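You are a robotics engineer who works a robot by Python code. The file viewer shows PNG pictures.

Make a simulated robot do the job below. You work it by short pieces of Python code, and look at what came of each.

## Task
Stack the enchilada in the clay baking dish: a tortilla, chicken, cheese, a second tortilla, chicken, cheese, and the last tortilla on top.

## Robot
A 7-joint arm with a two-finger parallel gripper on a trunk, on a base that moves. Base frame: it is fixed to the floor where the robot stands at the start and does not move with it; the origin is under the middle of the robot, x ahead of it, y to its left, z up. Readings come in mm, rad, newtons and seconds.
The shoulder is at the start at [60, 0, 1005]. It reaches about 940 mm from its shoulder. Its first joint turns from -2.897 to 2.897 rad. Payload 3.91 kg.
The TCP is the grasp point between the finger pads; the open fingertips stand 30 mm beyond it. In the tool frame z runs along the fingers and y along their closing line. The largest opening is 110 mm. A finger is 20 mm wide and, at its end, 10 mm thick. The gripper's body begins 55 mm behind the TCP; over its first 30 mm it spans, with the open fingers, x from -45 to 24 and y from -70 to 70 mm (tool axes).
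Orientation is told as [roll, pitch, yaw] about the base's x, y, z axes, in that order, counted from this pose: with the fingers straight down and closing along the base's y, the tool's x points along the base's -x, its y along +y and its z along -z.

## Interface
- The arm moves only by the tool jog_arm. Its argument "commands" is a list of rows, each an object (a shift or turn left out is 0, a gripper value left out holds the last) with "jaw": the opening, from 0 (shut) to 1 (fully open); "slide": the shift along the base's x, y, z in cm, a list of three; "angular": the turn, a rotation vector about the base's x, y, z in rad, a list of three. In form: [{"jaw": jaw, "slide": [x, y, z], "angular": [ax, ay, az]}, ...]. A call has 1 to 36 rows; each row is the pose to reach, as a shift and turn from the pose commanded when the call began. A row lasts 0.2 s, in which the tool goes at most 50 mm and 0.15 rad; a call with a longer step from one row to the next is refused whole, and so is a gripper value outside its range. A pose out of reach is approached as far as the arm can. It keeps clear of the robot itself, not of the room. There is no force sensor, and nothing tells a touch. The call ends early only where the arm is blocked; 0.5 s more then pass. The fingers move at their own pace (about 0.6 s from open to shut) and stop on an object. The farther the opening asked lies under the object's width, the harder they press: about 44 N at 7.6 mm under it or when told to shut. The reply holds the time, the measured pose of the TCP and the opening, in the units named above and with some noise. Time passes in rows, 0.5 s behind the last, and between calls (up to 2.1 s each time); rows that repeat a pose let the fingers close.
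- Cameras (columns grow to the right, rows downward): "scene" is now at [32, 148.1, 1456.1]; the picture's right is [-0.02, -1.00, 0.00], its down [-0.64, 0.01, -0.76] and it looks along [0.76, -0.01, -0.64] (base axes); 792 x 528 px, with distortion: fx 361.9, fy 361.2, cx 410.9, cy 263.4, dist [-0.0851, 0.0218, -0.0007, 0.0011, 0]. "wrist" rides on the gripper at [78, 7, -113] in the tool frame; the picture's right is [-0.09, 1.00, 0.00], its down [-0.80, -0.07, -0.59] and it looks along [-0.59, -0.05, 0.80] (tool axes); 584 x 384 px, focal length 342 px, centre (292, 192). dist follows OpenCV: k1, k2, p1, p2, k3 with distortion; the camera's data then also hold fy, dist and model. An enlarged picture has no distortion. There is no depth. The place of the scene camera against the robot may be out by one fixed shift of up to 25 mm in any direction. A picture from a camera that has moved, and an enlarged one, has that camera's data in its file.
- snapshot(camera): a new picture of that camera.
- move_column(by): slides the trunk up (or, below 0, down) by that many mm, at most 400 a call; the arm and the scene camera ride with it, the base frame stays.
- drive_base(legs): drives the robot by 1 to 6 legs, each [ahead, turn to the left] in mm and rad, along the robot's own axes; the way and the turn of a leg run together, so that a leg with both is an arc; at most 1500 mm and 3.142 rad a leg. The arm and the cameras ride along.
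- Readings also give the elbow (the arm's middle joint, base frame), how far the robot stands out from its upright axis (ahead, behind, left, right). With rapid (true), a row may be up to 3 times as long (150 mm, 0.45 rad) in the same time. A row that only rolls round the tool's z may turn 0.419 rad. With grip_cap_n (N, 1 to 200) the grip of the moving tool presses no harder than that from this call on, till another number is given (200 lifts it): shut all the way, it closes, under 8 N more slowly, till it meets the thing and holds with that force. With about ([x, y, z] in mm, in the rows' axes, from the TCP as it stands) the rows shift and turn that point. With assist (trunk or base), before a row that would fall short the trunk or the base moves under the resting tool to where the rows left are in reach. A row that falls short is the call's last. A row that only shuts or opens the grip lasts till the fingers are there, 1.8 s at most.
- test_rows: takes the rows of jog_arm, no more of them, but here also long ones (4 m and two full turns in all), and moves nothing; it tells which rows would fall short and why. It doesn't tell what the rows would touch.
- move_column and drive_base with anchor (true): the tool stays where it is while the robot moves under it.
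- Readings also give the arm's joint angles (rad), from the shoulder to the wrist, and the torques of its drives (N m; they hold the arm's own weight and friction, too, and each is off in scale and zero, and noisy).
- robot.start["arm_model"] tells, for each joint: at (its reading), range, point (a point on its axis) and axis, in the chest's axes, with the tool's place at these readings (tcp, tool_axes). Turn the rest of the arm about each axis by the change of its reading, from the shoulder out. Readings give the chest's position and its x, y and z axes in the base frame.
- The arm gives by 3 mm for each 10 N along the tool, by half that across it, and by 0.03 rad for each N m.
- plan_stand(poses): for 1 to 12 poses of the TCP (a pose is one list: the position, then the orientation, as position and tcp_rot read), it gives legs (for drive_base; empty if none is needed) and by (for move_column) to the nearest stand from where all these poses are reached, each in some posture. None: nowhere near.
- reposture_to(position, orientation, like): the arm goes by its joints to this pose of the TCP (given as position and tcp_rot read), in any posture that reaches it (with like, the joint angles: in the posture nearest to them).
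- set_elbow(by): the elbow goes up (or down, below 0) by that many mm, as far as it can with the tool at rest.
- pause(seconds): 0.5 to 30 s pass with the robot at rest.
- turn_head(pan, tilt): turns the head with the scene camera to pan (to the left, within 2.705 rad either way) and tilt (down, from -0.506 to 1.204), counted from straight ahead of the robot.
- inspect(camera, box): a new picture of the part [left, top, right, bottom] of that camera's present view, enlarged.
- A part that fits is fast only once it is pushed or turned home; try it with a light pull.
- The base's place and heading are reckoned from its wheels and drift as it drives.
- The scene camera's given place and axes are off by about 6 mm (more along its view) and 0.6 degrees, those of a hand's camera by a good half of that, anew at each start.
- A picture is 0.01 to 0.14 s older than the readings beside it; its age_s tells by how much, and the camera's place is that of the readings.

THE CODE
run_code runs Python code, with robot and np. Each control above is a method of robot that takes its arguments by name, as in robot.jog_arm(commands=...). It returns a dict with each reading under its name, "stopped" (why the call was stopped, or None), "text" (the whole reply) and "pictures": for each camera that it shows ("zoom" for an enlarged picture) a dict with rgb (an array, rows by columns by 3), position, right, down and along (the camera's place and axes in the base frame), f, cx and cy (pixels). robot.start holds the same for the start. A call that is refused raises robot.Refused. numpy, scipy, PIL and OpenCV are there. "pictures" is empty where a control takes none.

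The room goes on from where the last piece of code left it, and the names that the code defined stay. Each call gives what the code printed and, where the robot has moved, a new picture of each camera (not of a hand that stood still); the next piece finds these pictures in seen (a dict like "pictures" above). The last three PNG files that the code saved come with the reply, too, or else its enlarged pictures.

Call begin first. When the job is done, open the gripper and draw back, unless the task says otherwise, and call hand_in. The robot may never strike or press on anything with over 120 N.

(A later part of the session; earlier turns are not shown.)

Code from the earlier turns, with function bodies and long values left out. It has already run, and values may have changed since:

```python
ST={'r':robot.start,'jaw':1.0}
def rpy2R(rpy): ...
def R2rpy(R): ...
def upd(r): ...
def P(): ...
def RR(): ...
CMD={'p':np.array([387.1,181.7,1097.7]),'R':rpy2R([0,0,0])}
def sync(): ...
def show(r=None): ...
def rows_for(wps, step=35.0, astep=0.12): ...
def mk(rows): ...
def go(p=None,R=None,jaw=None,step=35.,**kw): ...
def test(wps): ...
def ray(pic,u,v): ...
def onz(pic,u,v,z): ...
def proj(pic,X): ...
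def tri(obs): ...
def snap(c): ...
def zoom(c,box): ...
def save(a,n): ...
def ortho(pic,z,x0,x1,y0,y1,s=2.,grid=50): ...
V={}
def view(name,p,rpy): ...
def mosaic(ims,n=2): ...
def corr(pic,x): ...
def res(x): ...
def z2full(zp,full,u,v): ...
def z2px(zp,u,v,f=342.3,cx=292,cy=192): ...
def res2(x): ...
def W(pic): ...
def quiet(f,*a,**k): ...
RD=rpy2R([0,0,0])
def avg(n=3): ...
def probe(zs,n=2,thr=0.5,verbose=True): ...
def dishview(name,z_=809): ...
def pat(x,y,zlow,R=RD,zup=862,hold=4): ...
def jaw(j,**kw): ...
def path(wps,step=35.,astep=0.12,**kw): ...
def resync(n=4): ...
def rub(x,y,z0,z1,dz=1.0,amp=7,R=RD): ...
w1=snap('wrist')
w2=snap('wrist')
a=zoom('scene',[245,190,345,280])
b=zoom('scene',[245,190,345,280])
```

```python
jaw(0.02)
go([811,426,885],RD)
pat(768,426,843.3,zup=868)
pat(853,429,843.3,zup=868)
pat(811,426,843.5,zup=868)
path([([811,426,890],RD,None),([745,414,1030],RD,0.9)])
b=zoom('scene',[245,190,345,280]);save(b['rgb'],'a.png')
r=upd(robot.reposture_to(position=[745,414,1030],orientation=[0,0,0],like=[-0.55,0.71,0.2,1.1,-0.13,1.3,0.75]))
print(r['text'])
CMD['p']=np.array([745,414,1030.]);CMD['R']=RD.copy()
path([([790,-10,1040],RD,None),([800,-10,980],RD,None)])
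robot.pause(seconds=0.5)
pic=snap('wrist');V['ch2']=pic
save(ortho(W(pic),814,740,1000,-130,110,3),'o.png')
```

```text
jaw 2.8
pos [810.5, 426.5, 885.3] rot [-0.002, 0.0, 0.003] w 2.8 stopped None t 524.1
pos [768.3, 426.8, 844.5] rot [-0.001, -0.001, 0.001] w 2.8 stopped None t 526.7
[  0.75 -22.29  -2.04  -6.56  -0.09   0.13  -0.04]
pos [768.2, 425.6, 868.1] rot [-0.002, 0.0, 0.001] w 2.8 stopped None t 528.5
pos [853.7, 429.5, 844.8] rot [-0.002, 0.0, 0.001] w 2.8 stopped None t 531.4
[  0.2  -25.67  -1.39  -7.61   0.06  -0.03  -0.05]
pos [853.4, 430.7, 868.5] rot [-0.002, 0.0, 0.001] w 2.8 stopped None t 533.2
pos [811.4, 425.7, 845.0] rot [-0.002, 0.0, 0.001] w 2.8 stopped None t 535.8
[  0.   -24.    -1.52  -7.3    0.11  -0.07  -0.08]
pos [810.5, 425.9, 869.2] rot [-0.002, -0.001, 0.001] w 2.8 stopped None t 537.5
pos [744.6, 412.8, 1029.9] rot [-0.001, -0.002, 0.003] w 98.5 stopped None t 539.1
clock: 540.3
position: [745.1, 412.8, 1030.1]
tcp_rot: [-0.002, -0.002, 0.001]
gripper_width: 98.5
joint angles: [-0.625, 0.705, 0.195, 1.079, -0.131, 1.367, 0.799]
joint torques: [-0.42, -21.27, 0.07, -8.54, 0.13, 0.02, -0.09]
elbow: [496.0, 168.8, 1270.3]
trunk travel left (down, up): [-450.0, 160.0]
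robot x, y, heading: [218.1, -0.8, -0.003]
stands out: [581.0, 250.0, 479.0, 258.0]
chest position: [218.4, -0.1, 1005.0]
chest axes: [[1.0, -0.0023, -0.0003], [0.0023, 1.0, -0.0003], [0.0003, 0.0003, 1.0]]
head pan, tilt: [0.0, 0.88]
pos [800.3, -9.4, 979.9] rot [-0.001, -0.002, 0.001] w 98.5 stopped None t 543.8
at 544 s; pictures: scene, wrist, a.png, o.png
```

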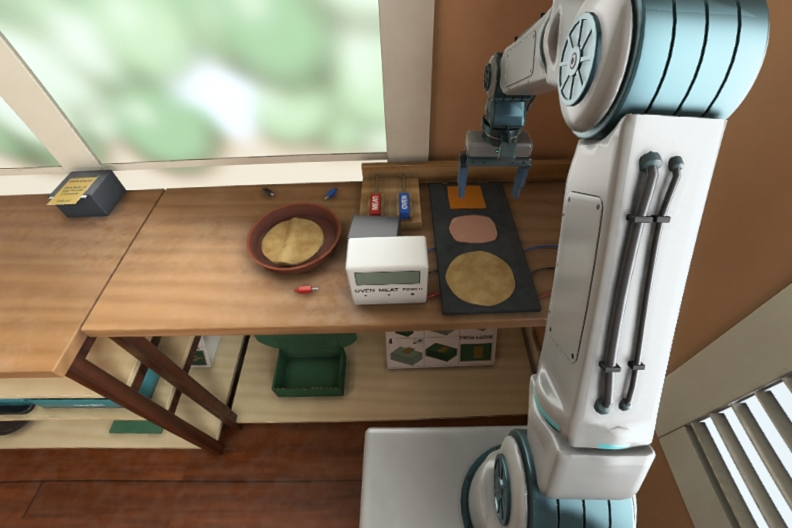

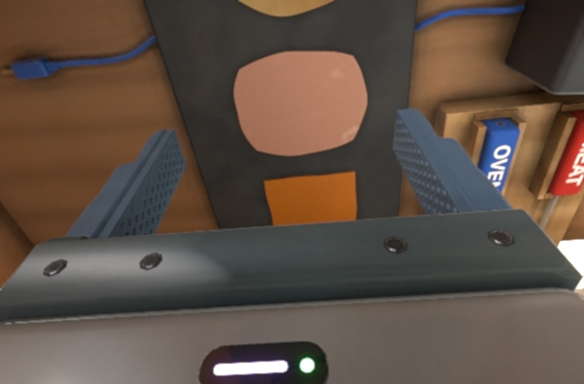

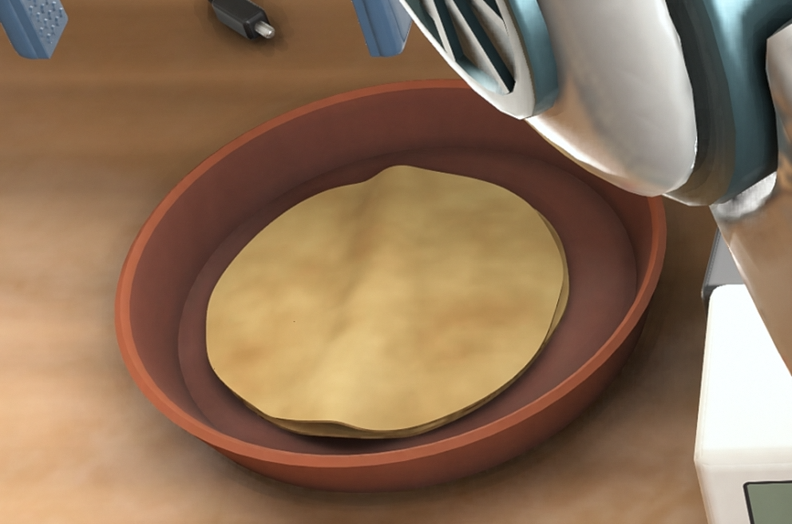

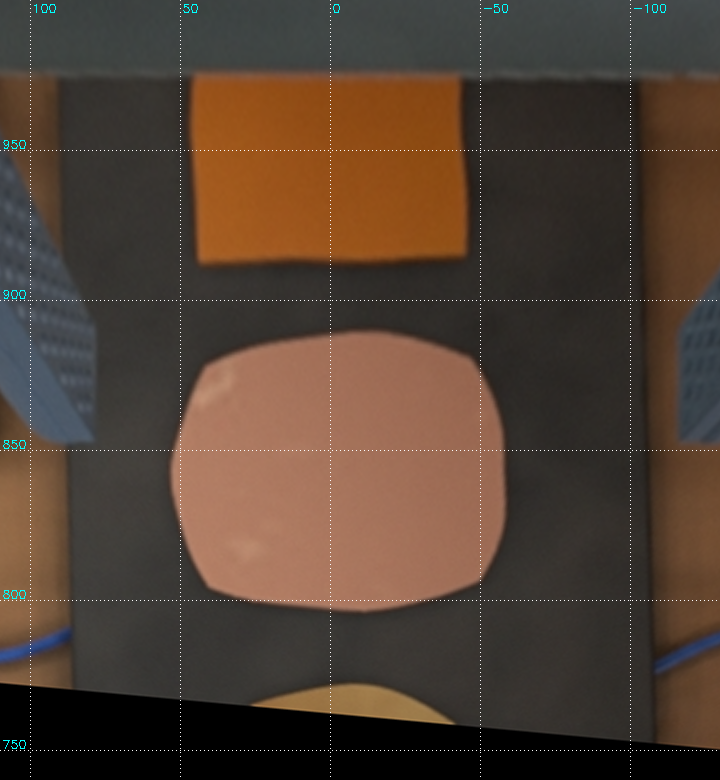

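```python
jaw(0.54)
path([([843,-3,880],RD,None),([843,-3,854],RD,None,8)])
L=probe(np.arange(850,839,-1.),thr=0.45)
zc=L[-1][0]
go([843,-3,zc-2.2])
print(avg(2))
path([(None,None,j) for j in (0.50,0.46,0.42,0.38)])
print(avg(2))
z=zoom('scene',[425,190,525,260])
```

```text
jaw 59.3
pos [843.5, -2.1, 854.2] rot [-0.001, -0.002, 0.001] w 59.3 stopped None t 547.0
850.0 [ 0.5  0.1 -1.5] [  0.28 -20.82  -0.42  -6.83   0.01   0.02  -0.07] [-1. -2.  1.]
849.0 [ 0.5  0.1 -0.5] [  0.3  -20.67  -0.57  -6.87   0.02   0.02  -0.08] [-1. -2.  1.]
848.0 [ 0.85 -0.05  0.8 ] [  0.21 -20.62  -0.51  -6.88   0.02   0.01  -0.07] [-1. -2.  1.]
847.0 [0.2 0.8 0.2] [  0.11 -20.85  -0.62  -6.88   0.03   0.01  -0.07] [-1. -2.  1.]
846.0 [0.6 0.1 0.5] [  0.19 -20.83  -0.53  -6.83   0.01   0.01  -0.07] [-1. -2.  1.]
845.0 [ 1.2 -0.6  0.1] [  0.26 -20.89  -0.53  -6.78   0.04   0.01  -0.07] [-1. -2.  1.]
844.0 [ 1.2 -1.2  0.7] [  0.29 -20.52  -0.62  -6.61   0.01   0.03  -0.07] [-1. -2.  1.]
843.0 [ 1.2 -1.2  1.6] [  0.2  -19.31  -0.49  -6.12   0.03   0.    -0.08] [-2. -3.  1.]
pos [844.0, -4.2, 844.5] rot [0.0, -0.006, 0.0] w 59.4 stopped None t 558.9
(array([844. ,  -4.2, 844.5]), array([  0.27, -17.08,  -0.6 ,  -4.34,   0.04,   0.28,  -0.06]), array([ 0.  , -0.01,  0.  ]))
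pos [843.9, -4.1, 844.5] rot [0.0, -0.004, 0.0] w 41.3 stopped None t 561.3
(array([843.9,  -4.1, 844.5]), array([  0.08, -17.13,  -0.64,  -5.13,   0.04,  -0.14,  -0.07]), array([ 0., -0.,  0.]))
at 562 s; pictures: scene, wrist, 684_zoom.png
```

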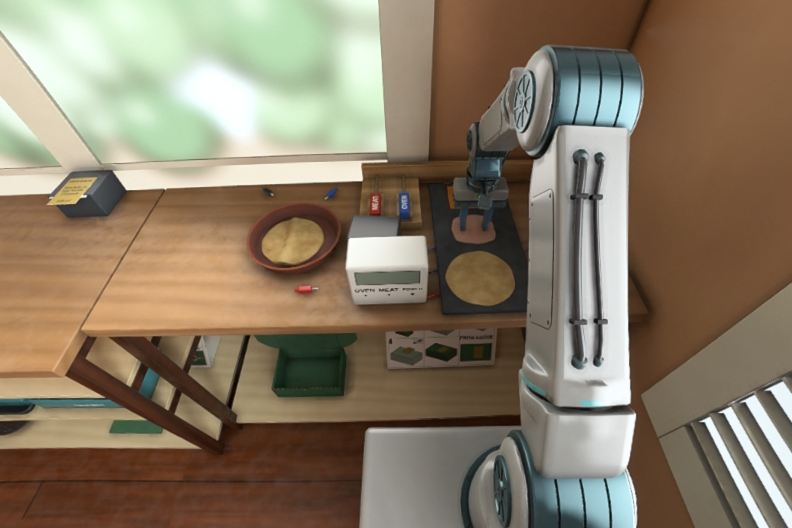

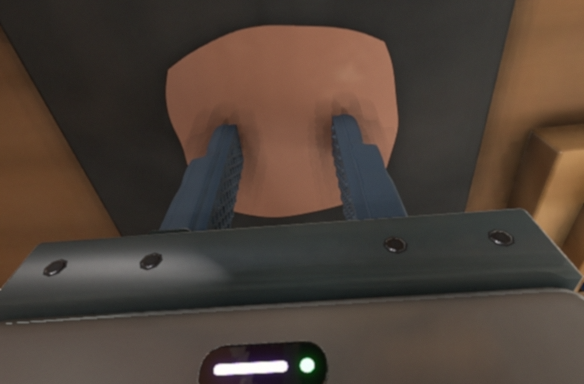

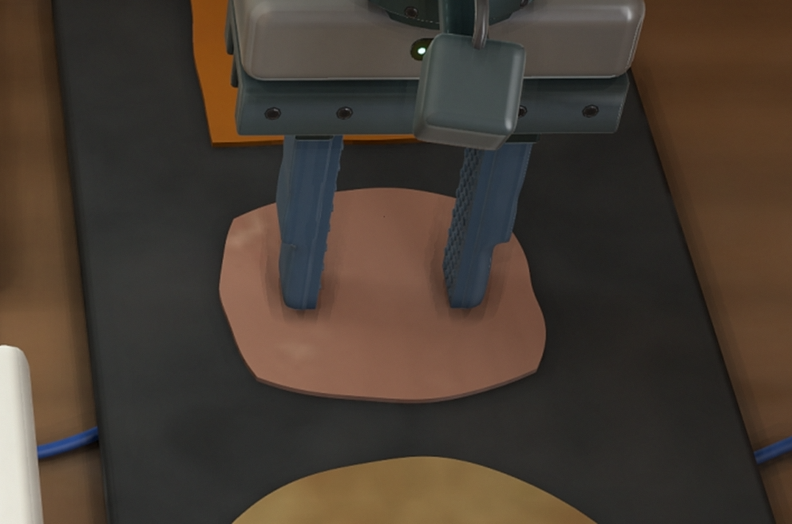

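```python
go([843,-3,zc-3.2])
path([(None,None,j) for j in (0.34,0.30)])
print(avg(2))
z=zoom('scene',[425,190,525,260])
```

```text
pos [843.8, -4.1, 844.5] rot [0.0, -0.005, 0.0] w 41.3 stopped None t 562.7
pos [843.9, -3.9, 844.5] rot [0.0, -0.005, 0.0] w 32.6 stopped None t 563.7
(array([843.9,  -3.9, 844.5]), array([  0.21, -15.93,  -0.7 ,  -3.85,   0.01,   0.24,  -0.07]), array([ 0.  , -0.01,  0.  ]))
at 565 s; pictures: scene, wrist, 690_zoom.png
```

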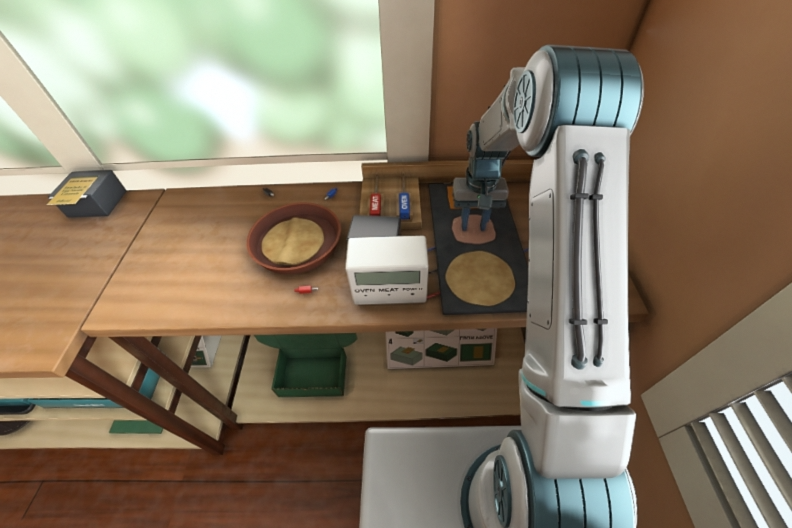

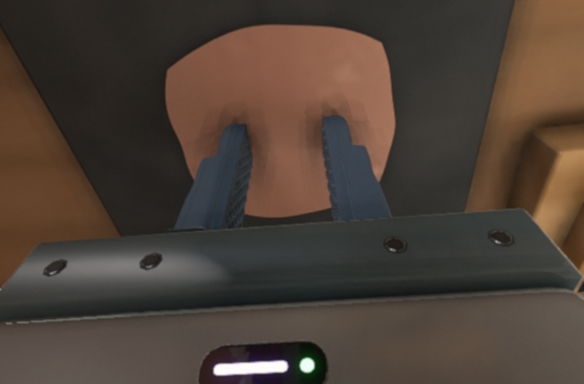

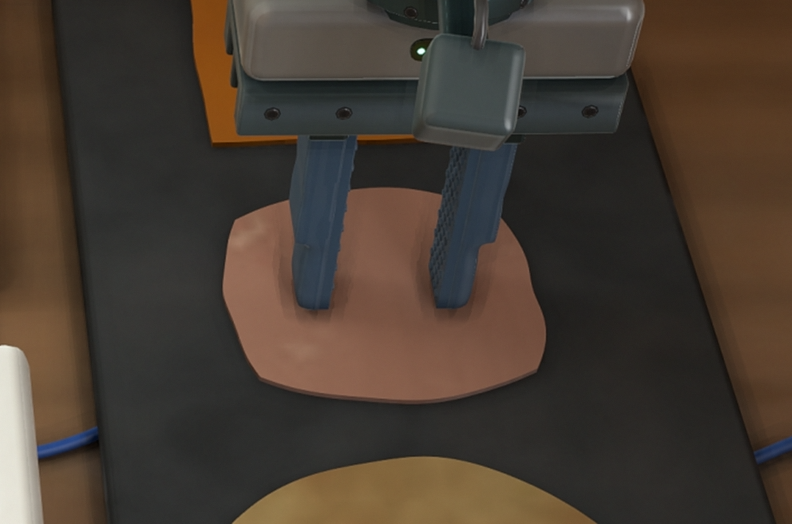

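```python
go([843,-3,856],step=3)
jaw(0.68)
a=zoom('scene',[425,190,525,260])
path([([843,-2,846],RD,None,4),([843,-2,zc-3.5],RD,None,2)])
print(avg(2))
path([(None,None,j) for j in (0.62,0.56,0.50)])
print(avg(2))
z=zoom('scene',[425,190,525,260])
```

```text
pos [844.3, -2.0, 855.9] rot [-0.001, 0.0, 0.001] w 32.4 stopped None t 566.3
jaw 74.3
pos [844.2, -1.5, 844.6] rot [-0.001, -0.002, 0.001] w 74.1 stopped None t 568.4
(array([844.3,  -1.5, 844.6]), array([  0.17, -16.31,  -0.56,  -4.96,   0.06,  -0.34,  -0.07]), array([-0., -0.,  0.]))
pos [843.9, -0.8, 845.1] rot [0.001, 0.0, 0.001] w 53.6 stopped None t 570.8
(array([844.1,  -1.1, 845.1]), array([  0.85, -16.51,  -0.98,  -4.67,  -0.12,  -0.28,  -0.11]), array([ 0., -0., -0.]))
at 572 s; pictures: scene, wrist, 694_zoom.png, 701_zoom.png
```

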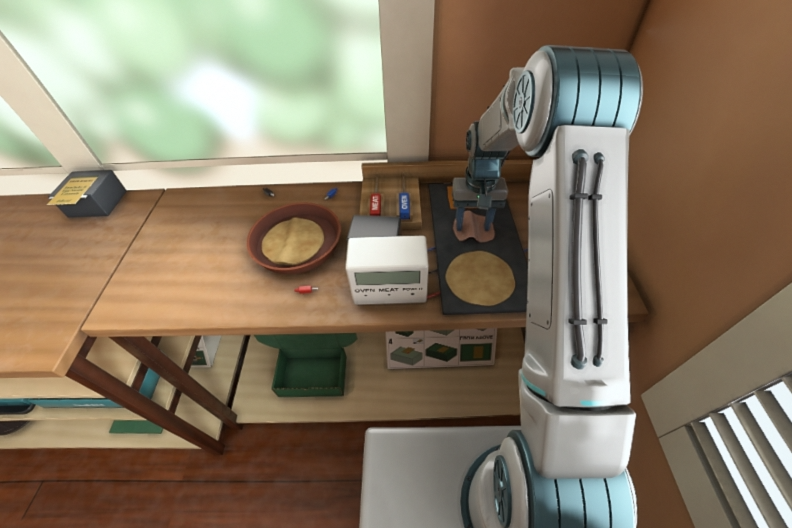

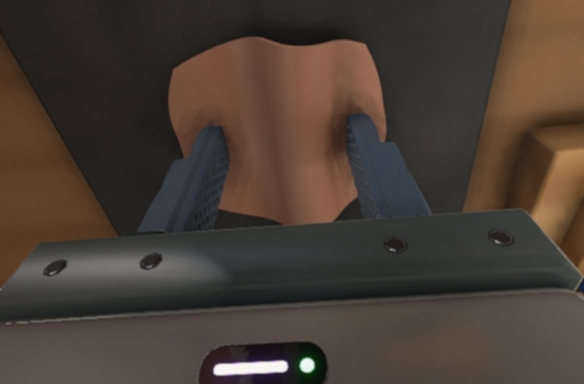

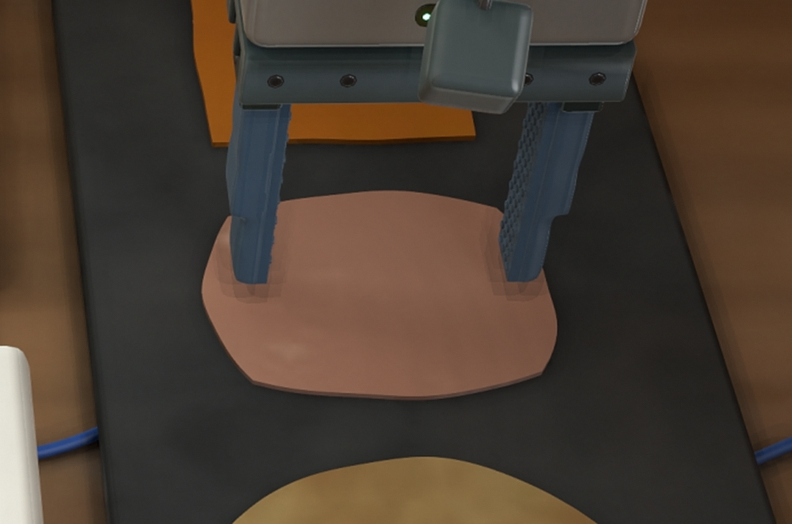

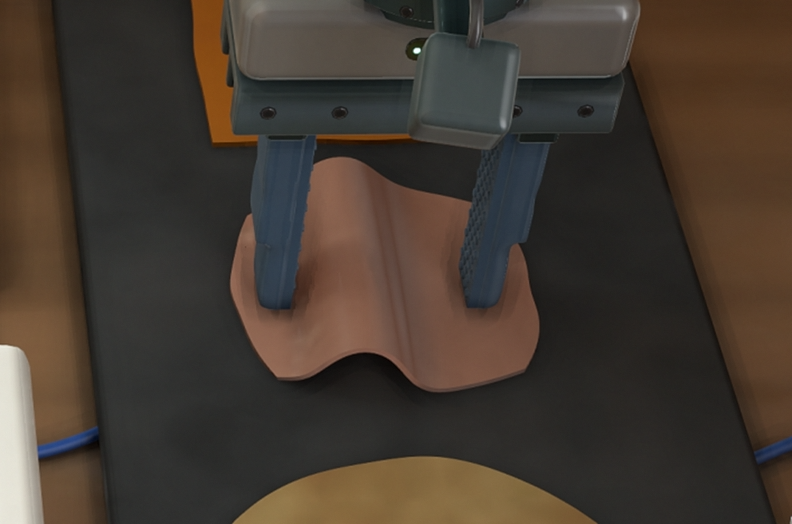

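```python
go([843,-2,zc-1.5])
path([(None,None,j) for j in (0.45,0.40,0.35,0.30,0.25,0.20)])
a=zoom('scene',[425,190,525,260])
path([(None,None,j) for j in (0.15,0.10)],grip_cap_n=10)
path([(None,None,j) for j in (0.06,0.02,0.02,0.02,0.02)])
print(avg(1),ST['r']['gripper_width'])
go([843,-2,885],step=4)
b=zoom('scene',[425,170,525,260])
```

```text
pos [844.2, -1.0, 845.1] rot [0.001, -0.002, -0.001] w 54.7 stopped None t 572.4
pos [844.1, -0.7, 845.1] rot [0.001, -0.003, -0.001] w 21.0 stopped None t 574.2
pos [844.2, -0.9, 845.1] rot [0.001, -0.002, -0.001] w 9.3 stopped None t 575.4
pos [844.3, -0.7, 845.1] rot [0.001, -0.003, -0.001] w 4.2 stopped None t 576.6
(array([844.3,  -0.7, 845.1]), array([  0.22, -18.48,  -0.62,  -5.81,  -0.01,  -0.11,  -0.06]), array([ 0., -0., -0.])) 4.2
pos [843.9, -2.4, 884.7] rot [-0.001, -0.003, -0.001] w 3.8 stopped None t 579.6
at 580 s; pictures: scene, wrist, 705_zoom.png, 710_zoom.png
```

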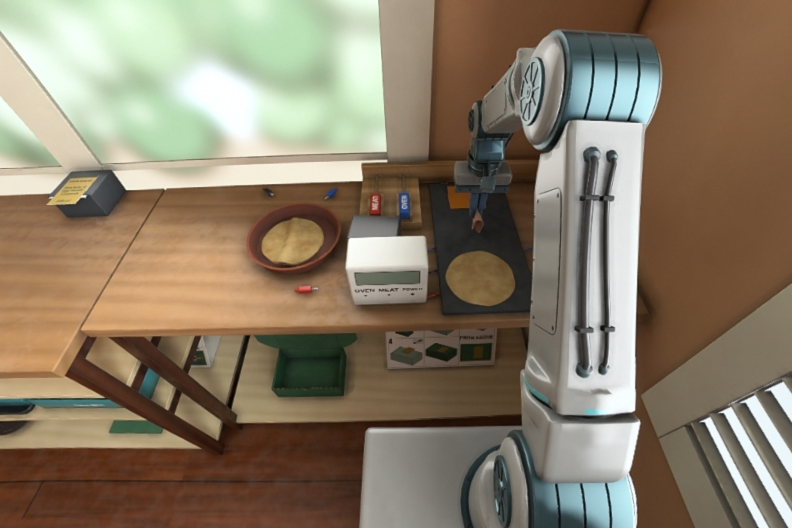

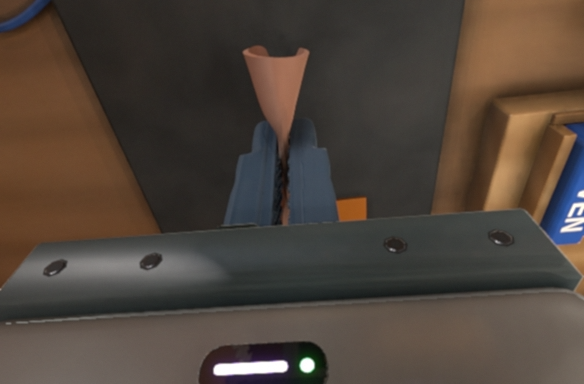

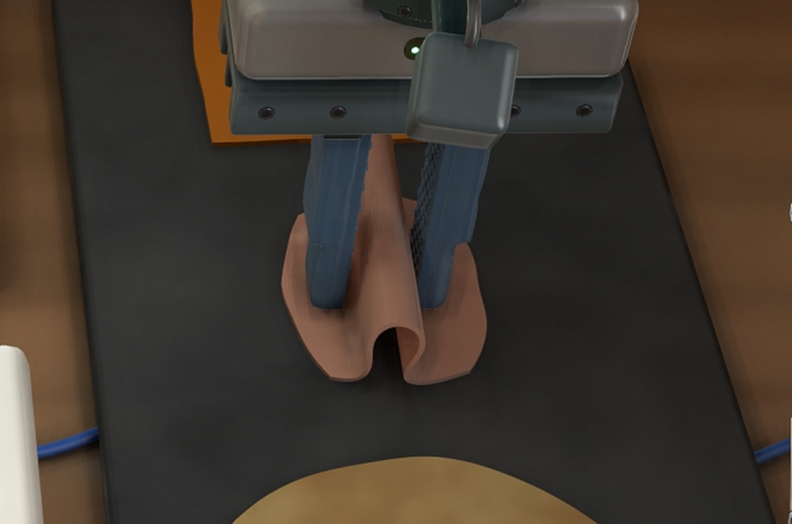

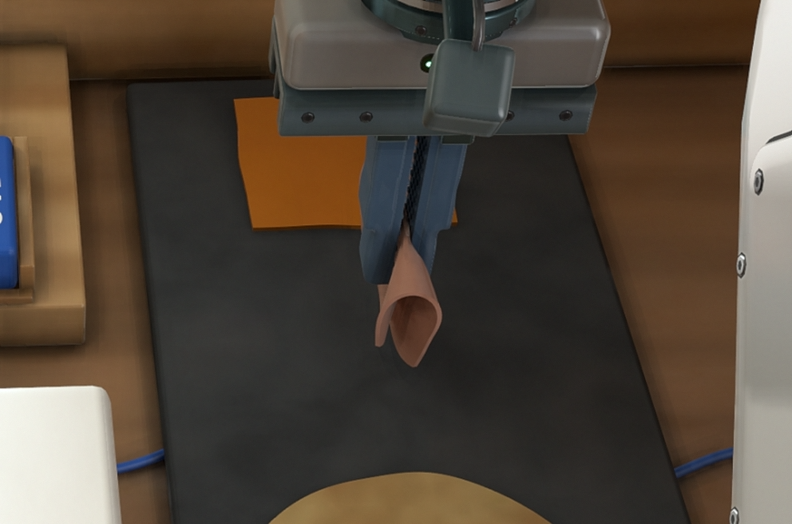

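```python
path([([830,0,1040],RD,None,18),([720,148,1150],RD,None)],step=22)
s=snap('scene'); c=proj(s,P()+[0,0,-40])[0]; print(c)
a=zoom('scene',[c[0]-50,c[1]-35,c[0]+50,c[1]+35])
go(None,rpy2R([0,0,0.7]))
b=zoom('scene',[c[0]-50,c[1]-35,c[0]+50,c[1]+35])
go(None,rpy2R([0,0,-0.7]))
c_=zoom('scene',[c[0]-50,c[1]-35,c[0]+50,c[1]+35])
go(None,RD)
```

```text
pos [719.7, 148.3, 1150.1] rot [-0.001, -0.002, -0.003] w 3.8 stopped None t 583.9
[411.65 158.7 ]
pos [720.6, 148.6, 1150.0] rot [0.001, -0.002, 0.701] w 3.8 stopped None t 585.7
pos [721.0, 148.5, 1150.3] rot [0.001, 0.003, -0.699] w 3.7 stopped None t 588.6
pos [720.9, 148.1, 1150.0] rot [0.002, 0.001, -0.003] w 3.7 stopped None t 590.2
at 590 s; pictures: scene, wrist, 714_zoom.png, 716_zoom.png, 718_zoom.png
```

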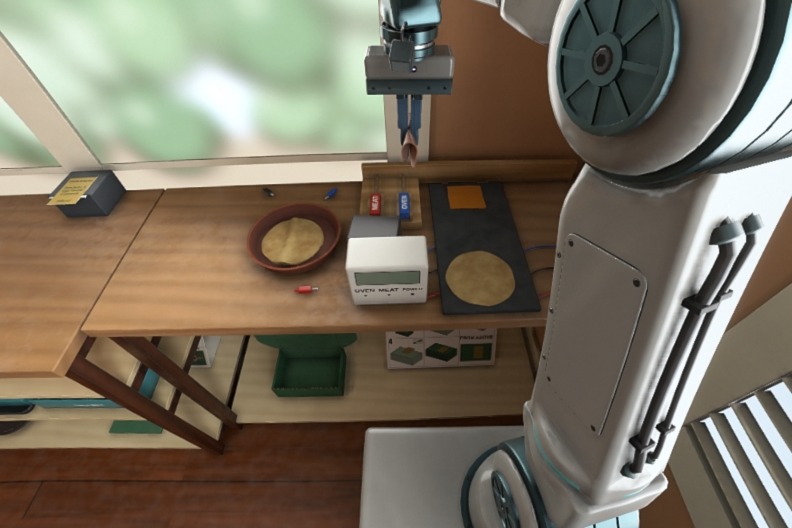

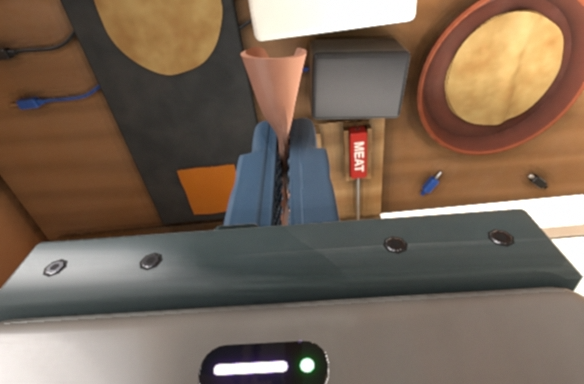

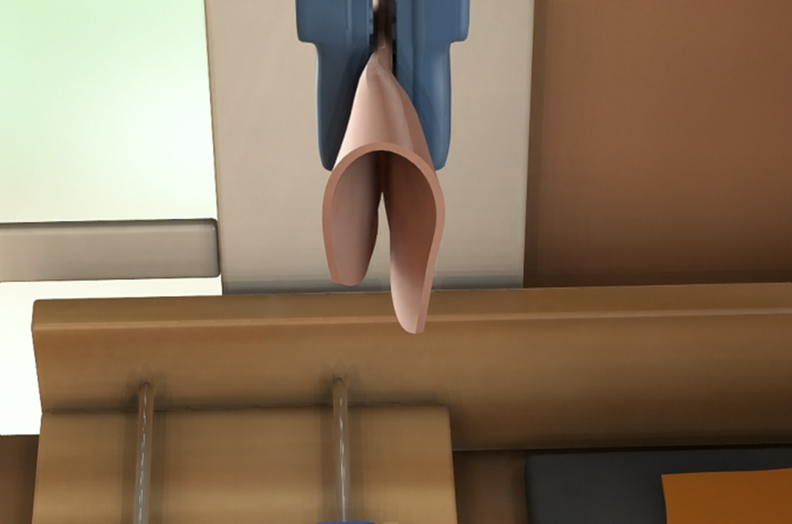

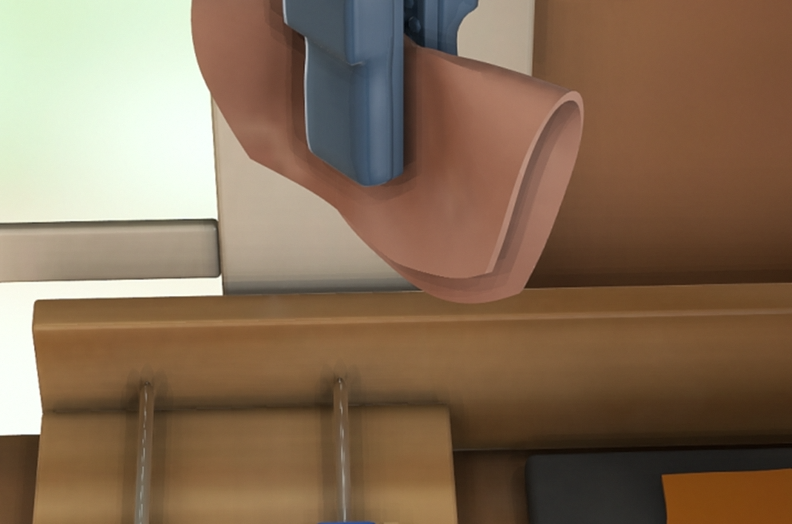

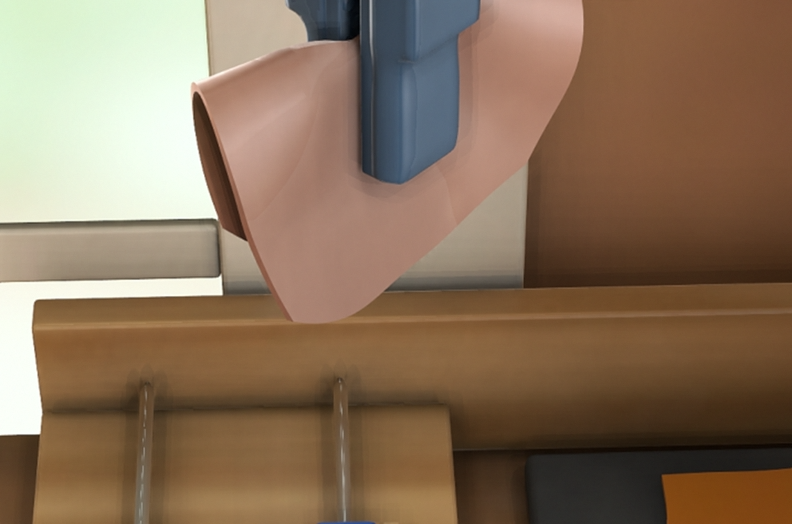

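```python
path([([780,330,1060],RD,None),([813,405,1000],RD,None),([813,405,882],RD,None,15),([813,405,873],RD,None,3)],step=22)
a=zoom('scene',[255,205,335,265]); w1=snap('wrist')
path([([813,412,867],RD,None,2),([813,426,868],RD,None,2),([813,436,866],RD,None,2)])
b=zoom('scene',[255,205,335,265]); w2=snap('wrist')
save(np.hstack([a['rgb'],b['rgb']]),'a.png');save(np.hstack([w1['rgb'],w2['rgb']]),'b.png')
```

```text
pos [813.1, 404.7, 872.8] rot [0.002, 0.001, -0.003] w 3.7 stopped None t 596.1
pos [814.5, 436.2, 865.0] rot [0.002, 0.001, -0.003] w 3.7 stopped None t 600.2
at 600 s; pictures: scene, wrist, a.png, b.png
```

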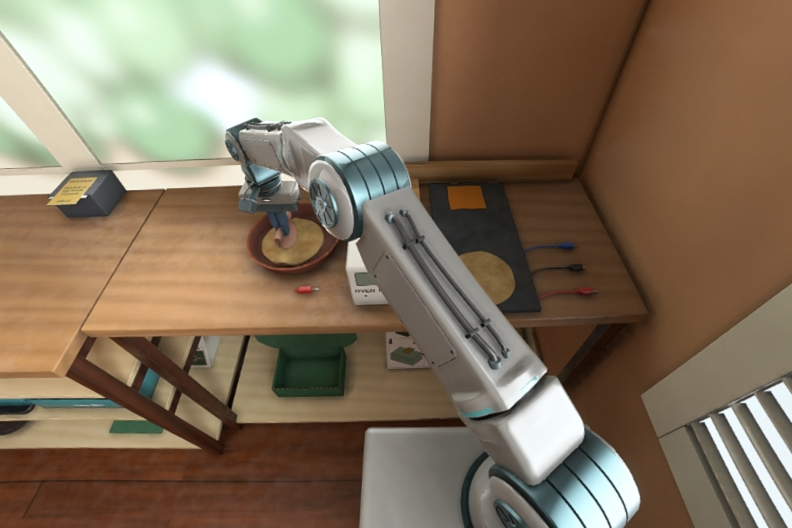

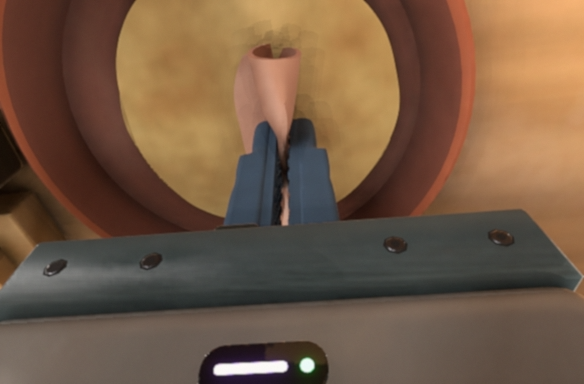

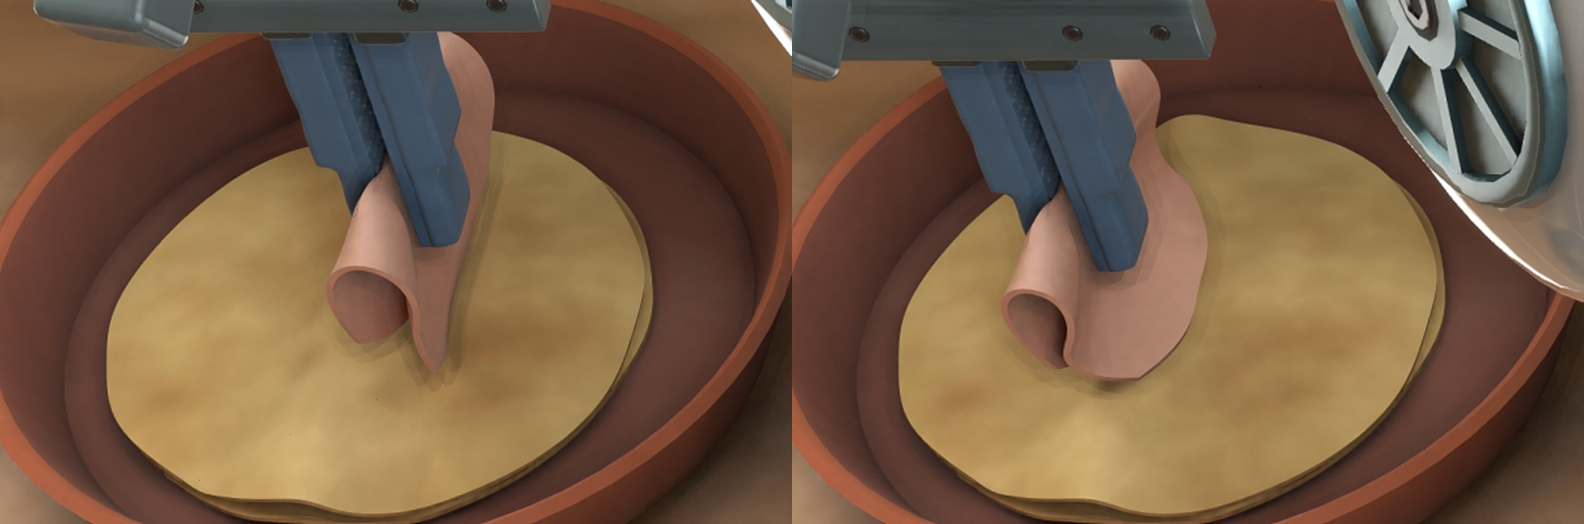

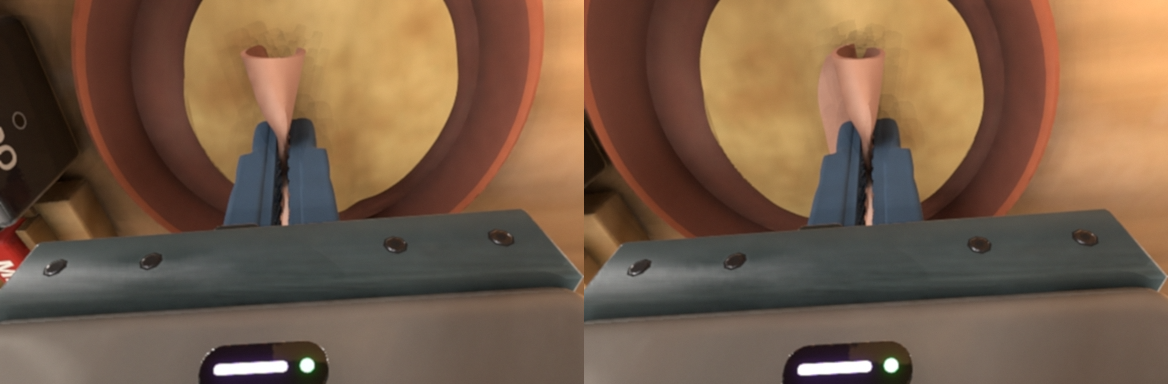

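```python
path([([813,433,864],RD,None,1.5),([813,426,862],RD,None,1.5)])
a=zoom('scene',[255,205,335,265]); w1=snap('wrist')
path([([813,420,859],RD,None,1.5)])
b=zoom('scene',[255,205,335,265]); w2=snap('wrist')
save(np.hstack([a['rgb'],b['rgb']]),'a.png');save(np.hstack([w1['rgb'],w2['rgb']]),'b.png')
```

```text
pos [813.3, 426.3, 861.7] rot [0.002, 0.001, -0.003] w 3.7 stopped None t 602.0
pos [813.6, 421.7, 858.9] rot [0.002, 0.001, -0.003] w 3.7 stopped None t 603.5
at 603 s; pictures: scene, wrist, a.png, b.png
```

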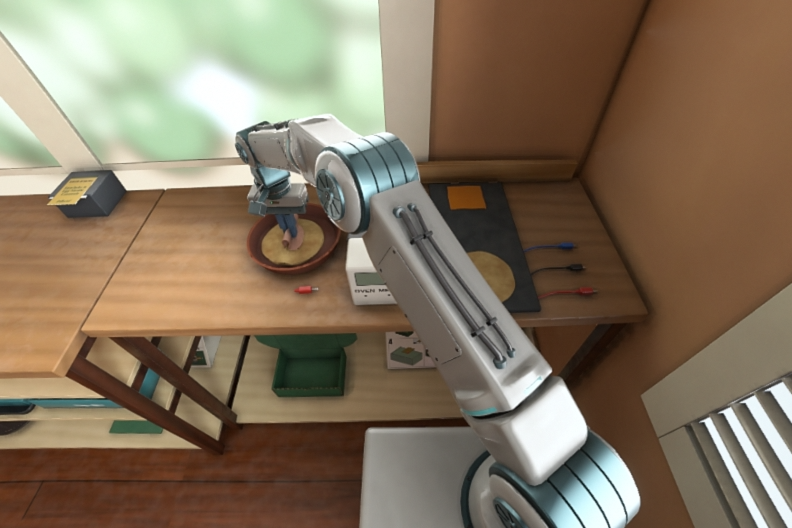

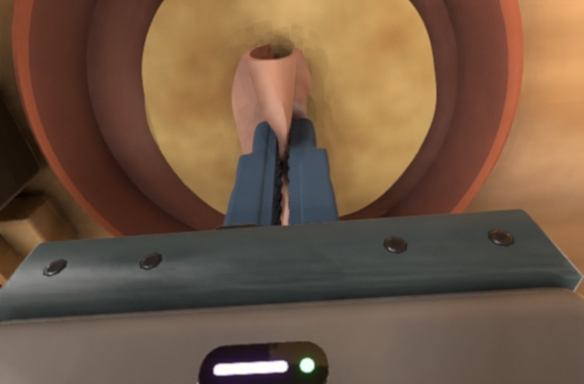

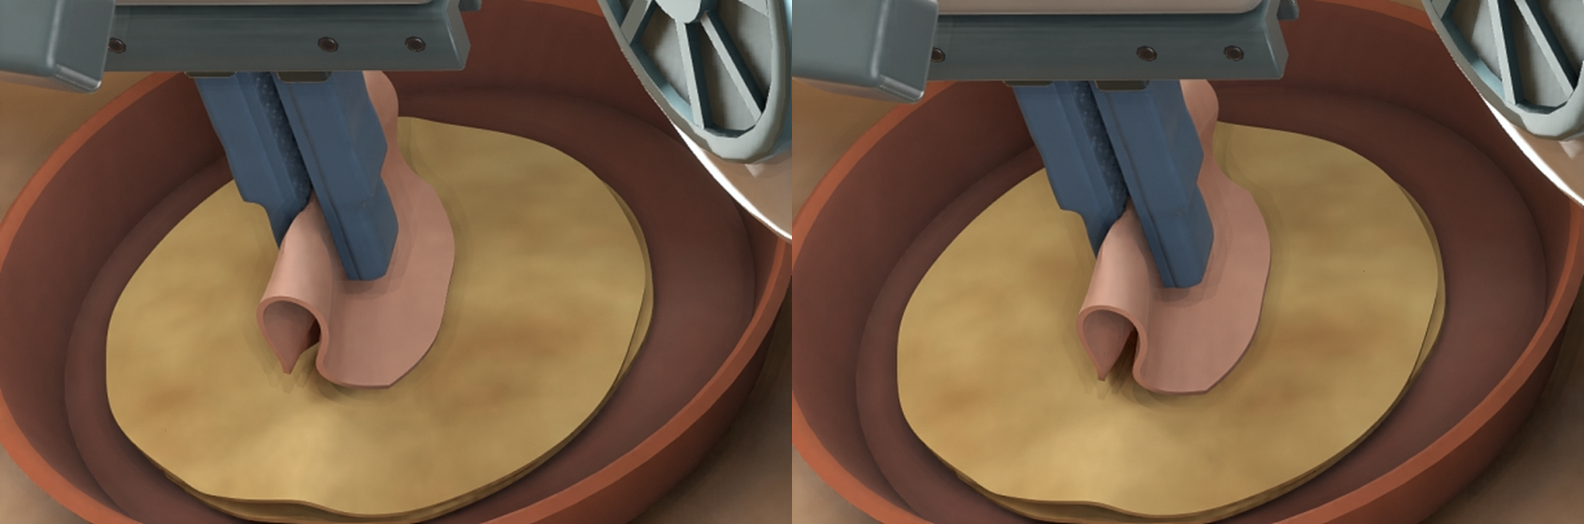

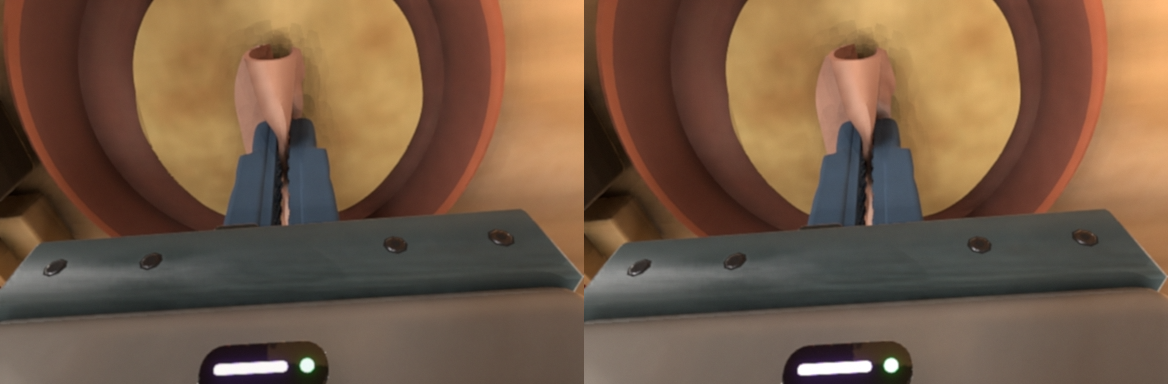

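```python
rub(813,421,858,853,amp=3)
path([([813,423,849],RD,None,1.5)])
print(avg(1))
a=zoom('scene',[255,205,335,265]); w1=snap('wrist')
path([(None,None,0.07),(None,None,0.10)],grip_cap_n=200)
go([813,423,845],step=1.5)
print(avg(1))
path([(None,None,j) for j in (0.14,0.18,0.22,0.26,0.30)])
print(avg(2))
b=zoom('scene',[255,205,335,265]); w2=snap('wrist')
save(np.hstack([a['rgb'],b['rgb']]),'a.png');save(np.hstack([w1['rgb'],w2['rgb']]),'b.png')
```

```text
pos [813.3, 421.9, 853.4] rot [0.002, -0.001, -0.003] w 3.7 stopped None t 606.4
pos [812.9, 423.7, 848.6] rot [0.002, 0.001, -0.003] w 3.7 stopped None t 607.3
(array([812.8, 423.6, 848.6]), array([  0.06, -24.58,   0.4 ,  -7.45,   0.09,   0.02,  -0.08]), array([ 0.,  0., -0.]))
pos [812.8, 424.1, 848.7] rot [0.002, 0.001, -0.003] w 9.0 stopped None t 608.6
pos [813.0, 422.7, 846.0] rot [0.004, -0.001, -0.003] w 10.9 stopped None t 609.5
(array([812.9, 422.4, 846. ]), array([  0.87, -22.82,  -0.18,  -6.11,  -0.13,   0.12,  -0.07]), array([ 0., -0., -0.]))
pos [813.8, 422.2, 846.5] rot [0.0, 0.001, -0.003] w 33.2 stopped None t 616.3
(array([813.8, 422.2, 846.5]), array([ -0.54, -22.7 ,   0.71,  -6.76,   0.21,  -0.28,  -0.06]), array([ 0.,  0., -0.]))
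at 617 s; pictures: scene, wrist, a.png, b.png
```

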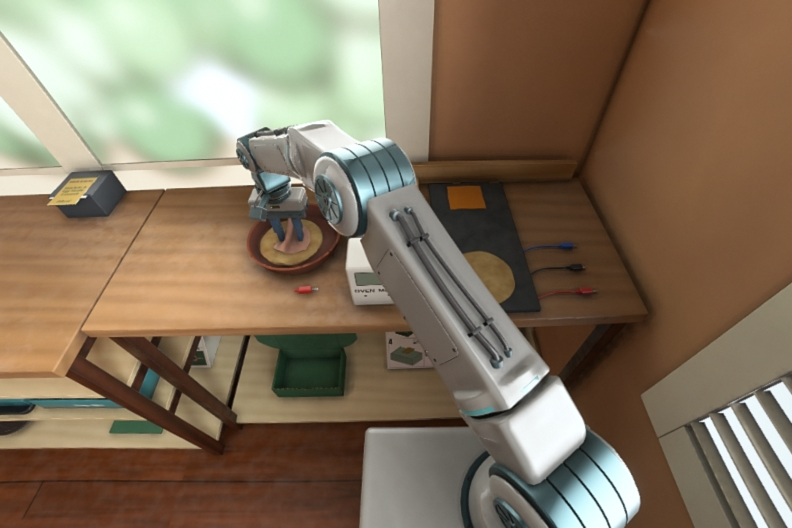

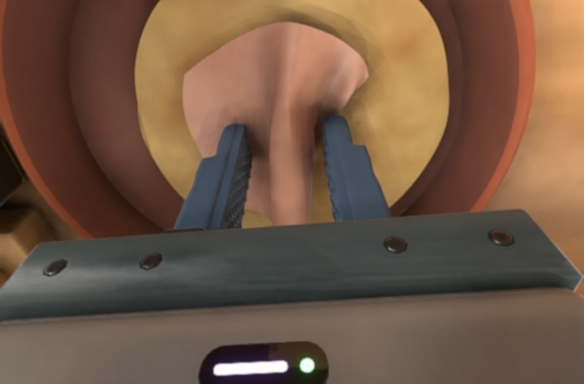

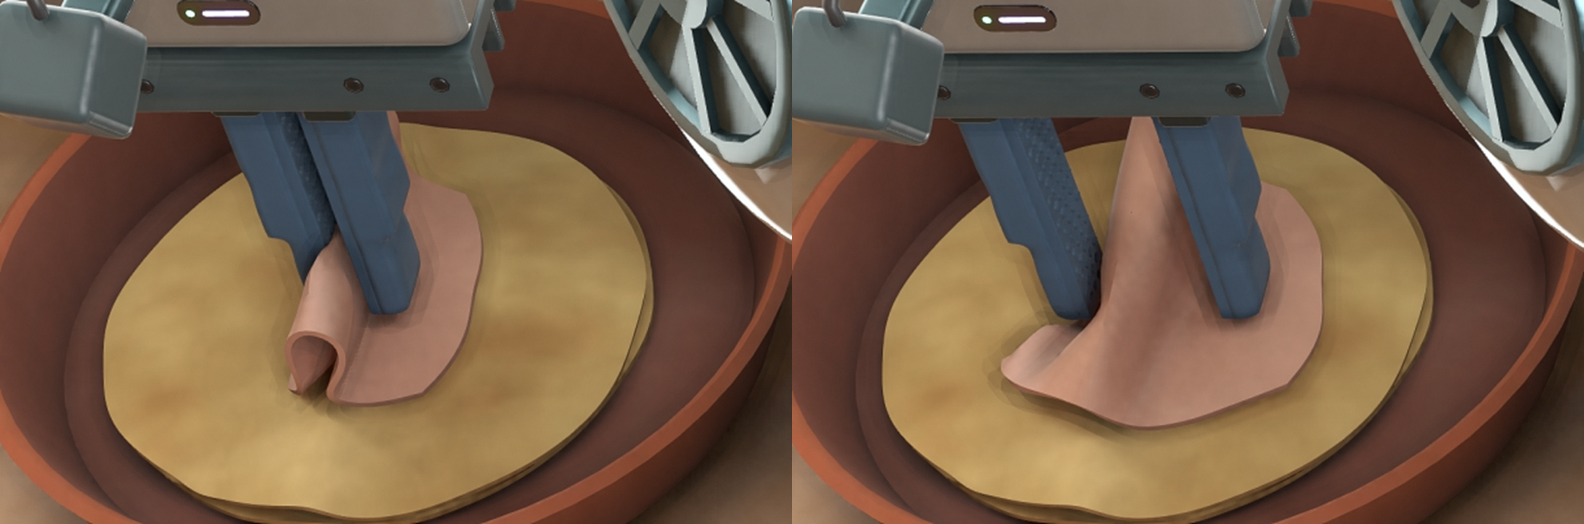

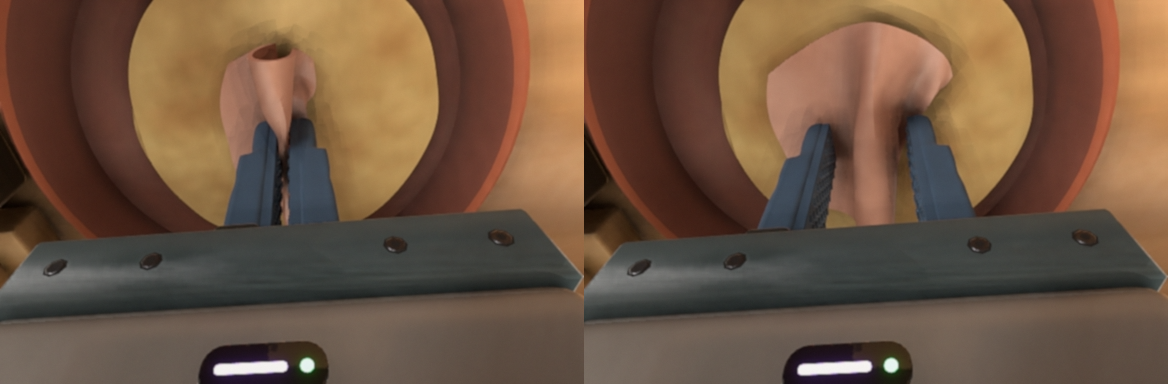

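```python
path([([813,423,856],RD,None,2)])
jaw(0.45)
path([([813,423,895],RD,None,8),([760,420,960],RD,0.9)])
b=zoom('scene',[255,205,335,265])
dishview('d5',817)
save(b['rgb'],'a.png')
```

```text
pos [813.2, 424.0, 856.8] rot [0.0, 0.001, -0.003] w 33.3 stopped None t 618.9
jaw 49.5
pos [760.4, 421.8, 960.8] rot [0.001, -0.001, -0.002] w 99.0 stopped None t 621.6
at 622 s; pictures: scene, wrist, dish.png, a.png
```

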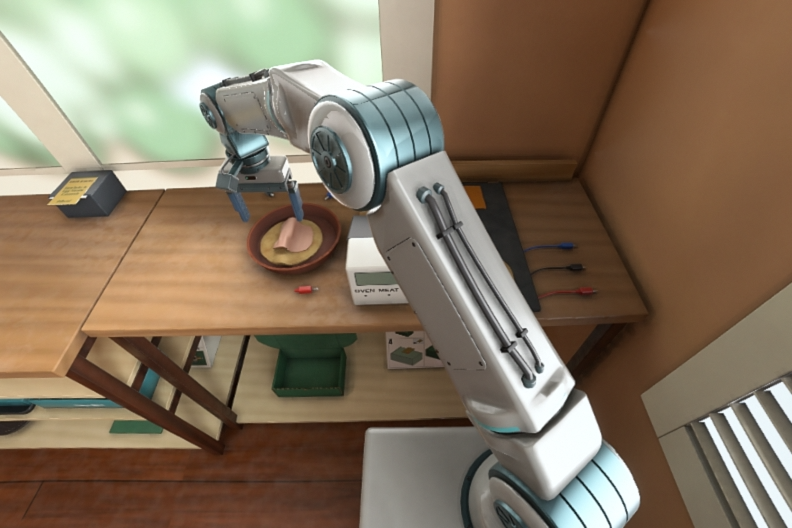

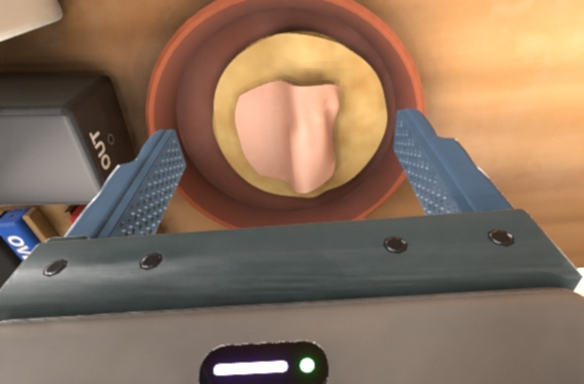

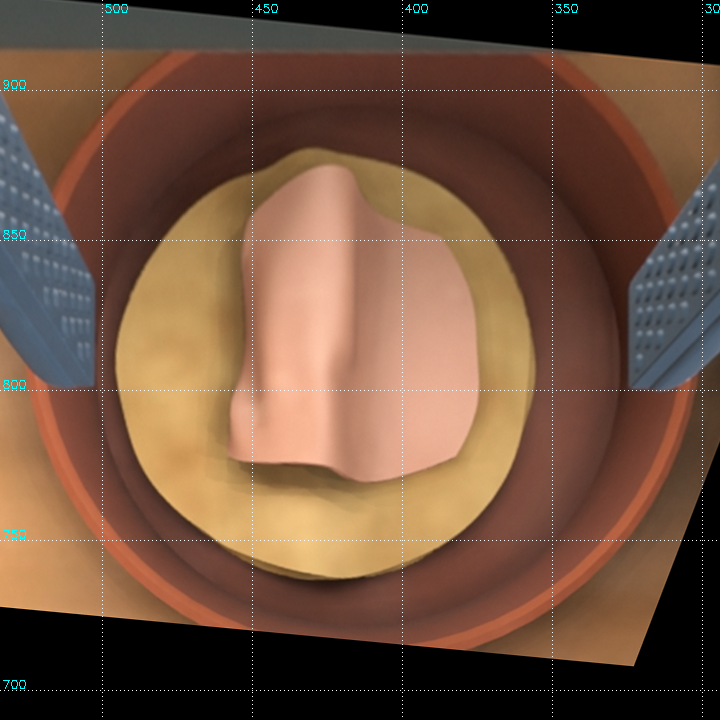

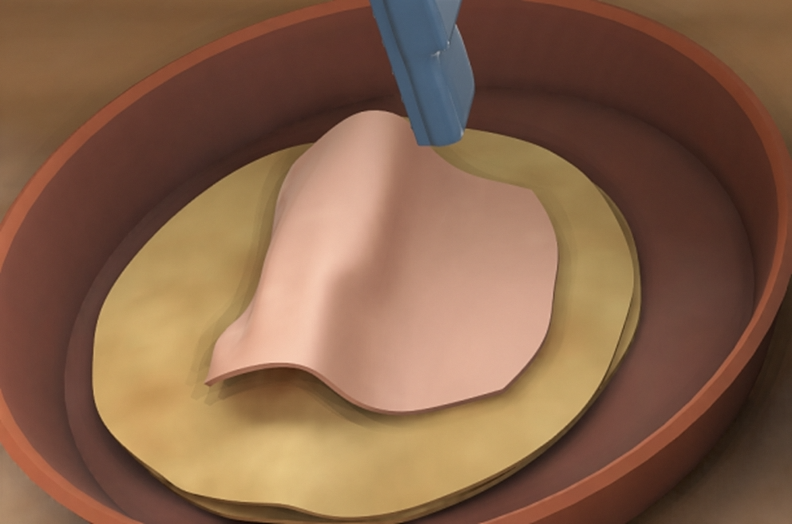

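```python
Rl=rpy2R([0,0,-1.45])
test([([815,480,930],Rl,None)])
go([815,480,930],Rl)
robot.pause(seconds=0.5)
pic=snap('wrist');V['l1']=pic
c=proj(W(pic),[815,430,825])[0];print(c)
z=zoom('wrist',[c[0]-110,c[1]-70,c[0]+110,c[1]+70]);V['l1z']=z
```

```text
every row is in reach
pos [815.1, 480.0, 930.0] rot [-0.001, 0.0, -1.452] w 99.0 stopped None t 624.6
[284.55 152.75]
at 625 s; pictures: scene, wrist, 760_zoom.png
```

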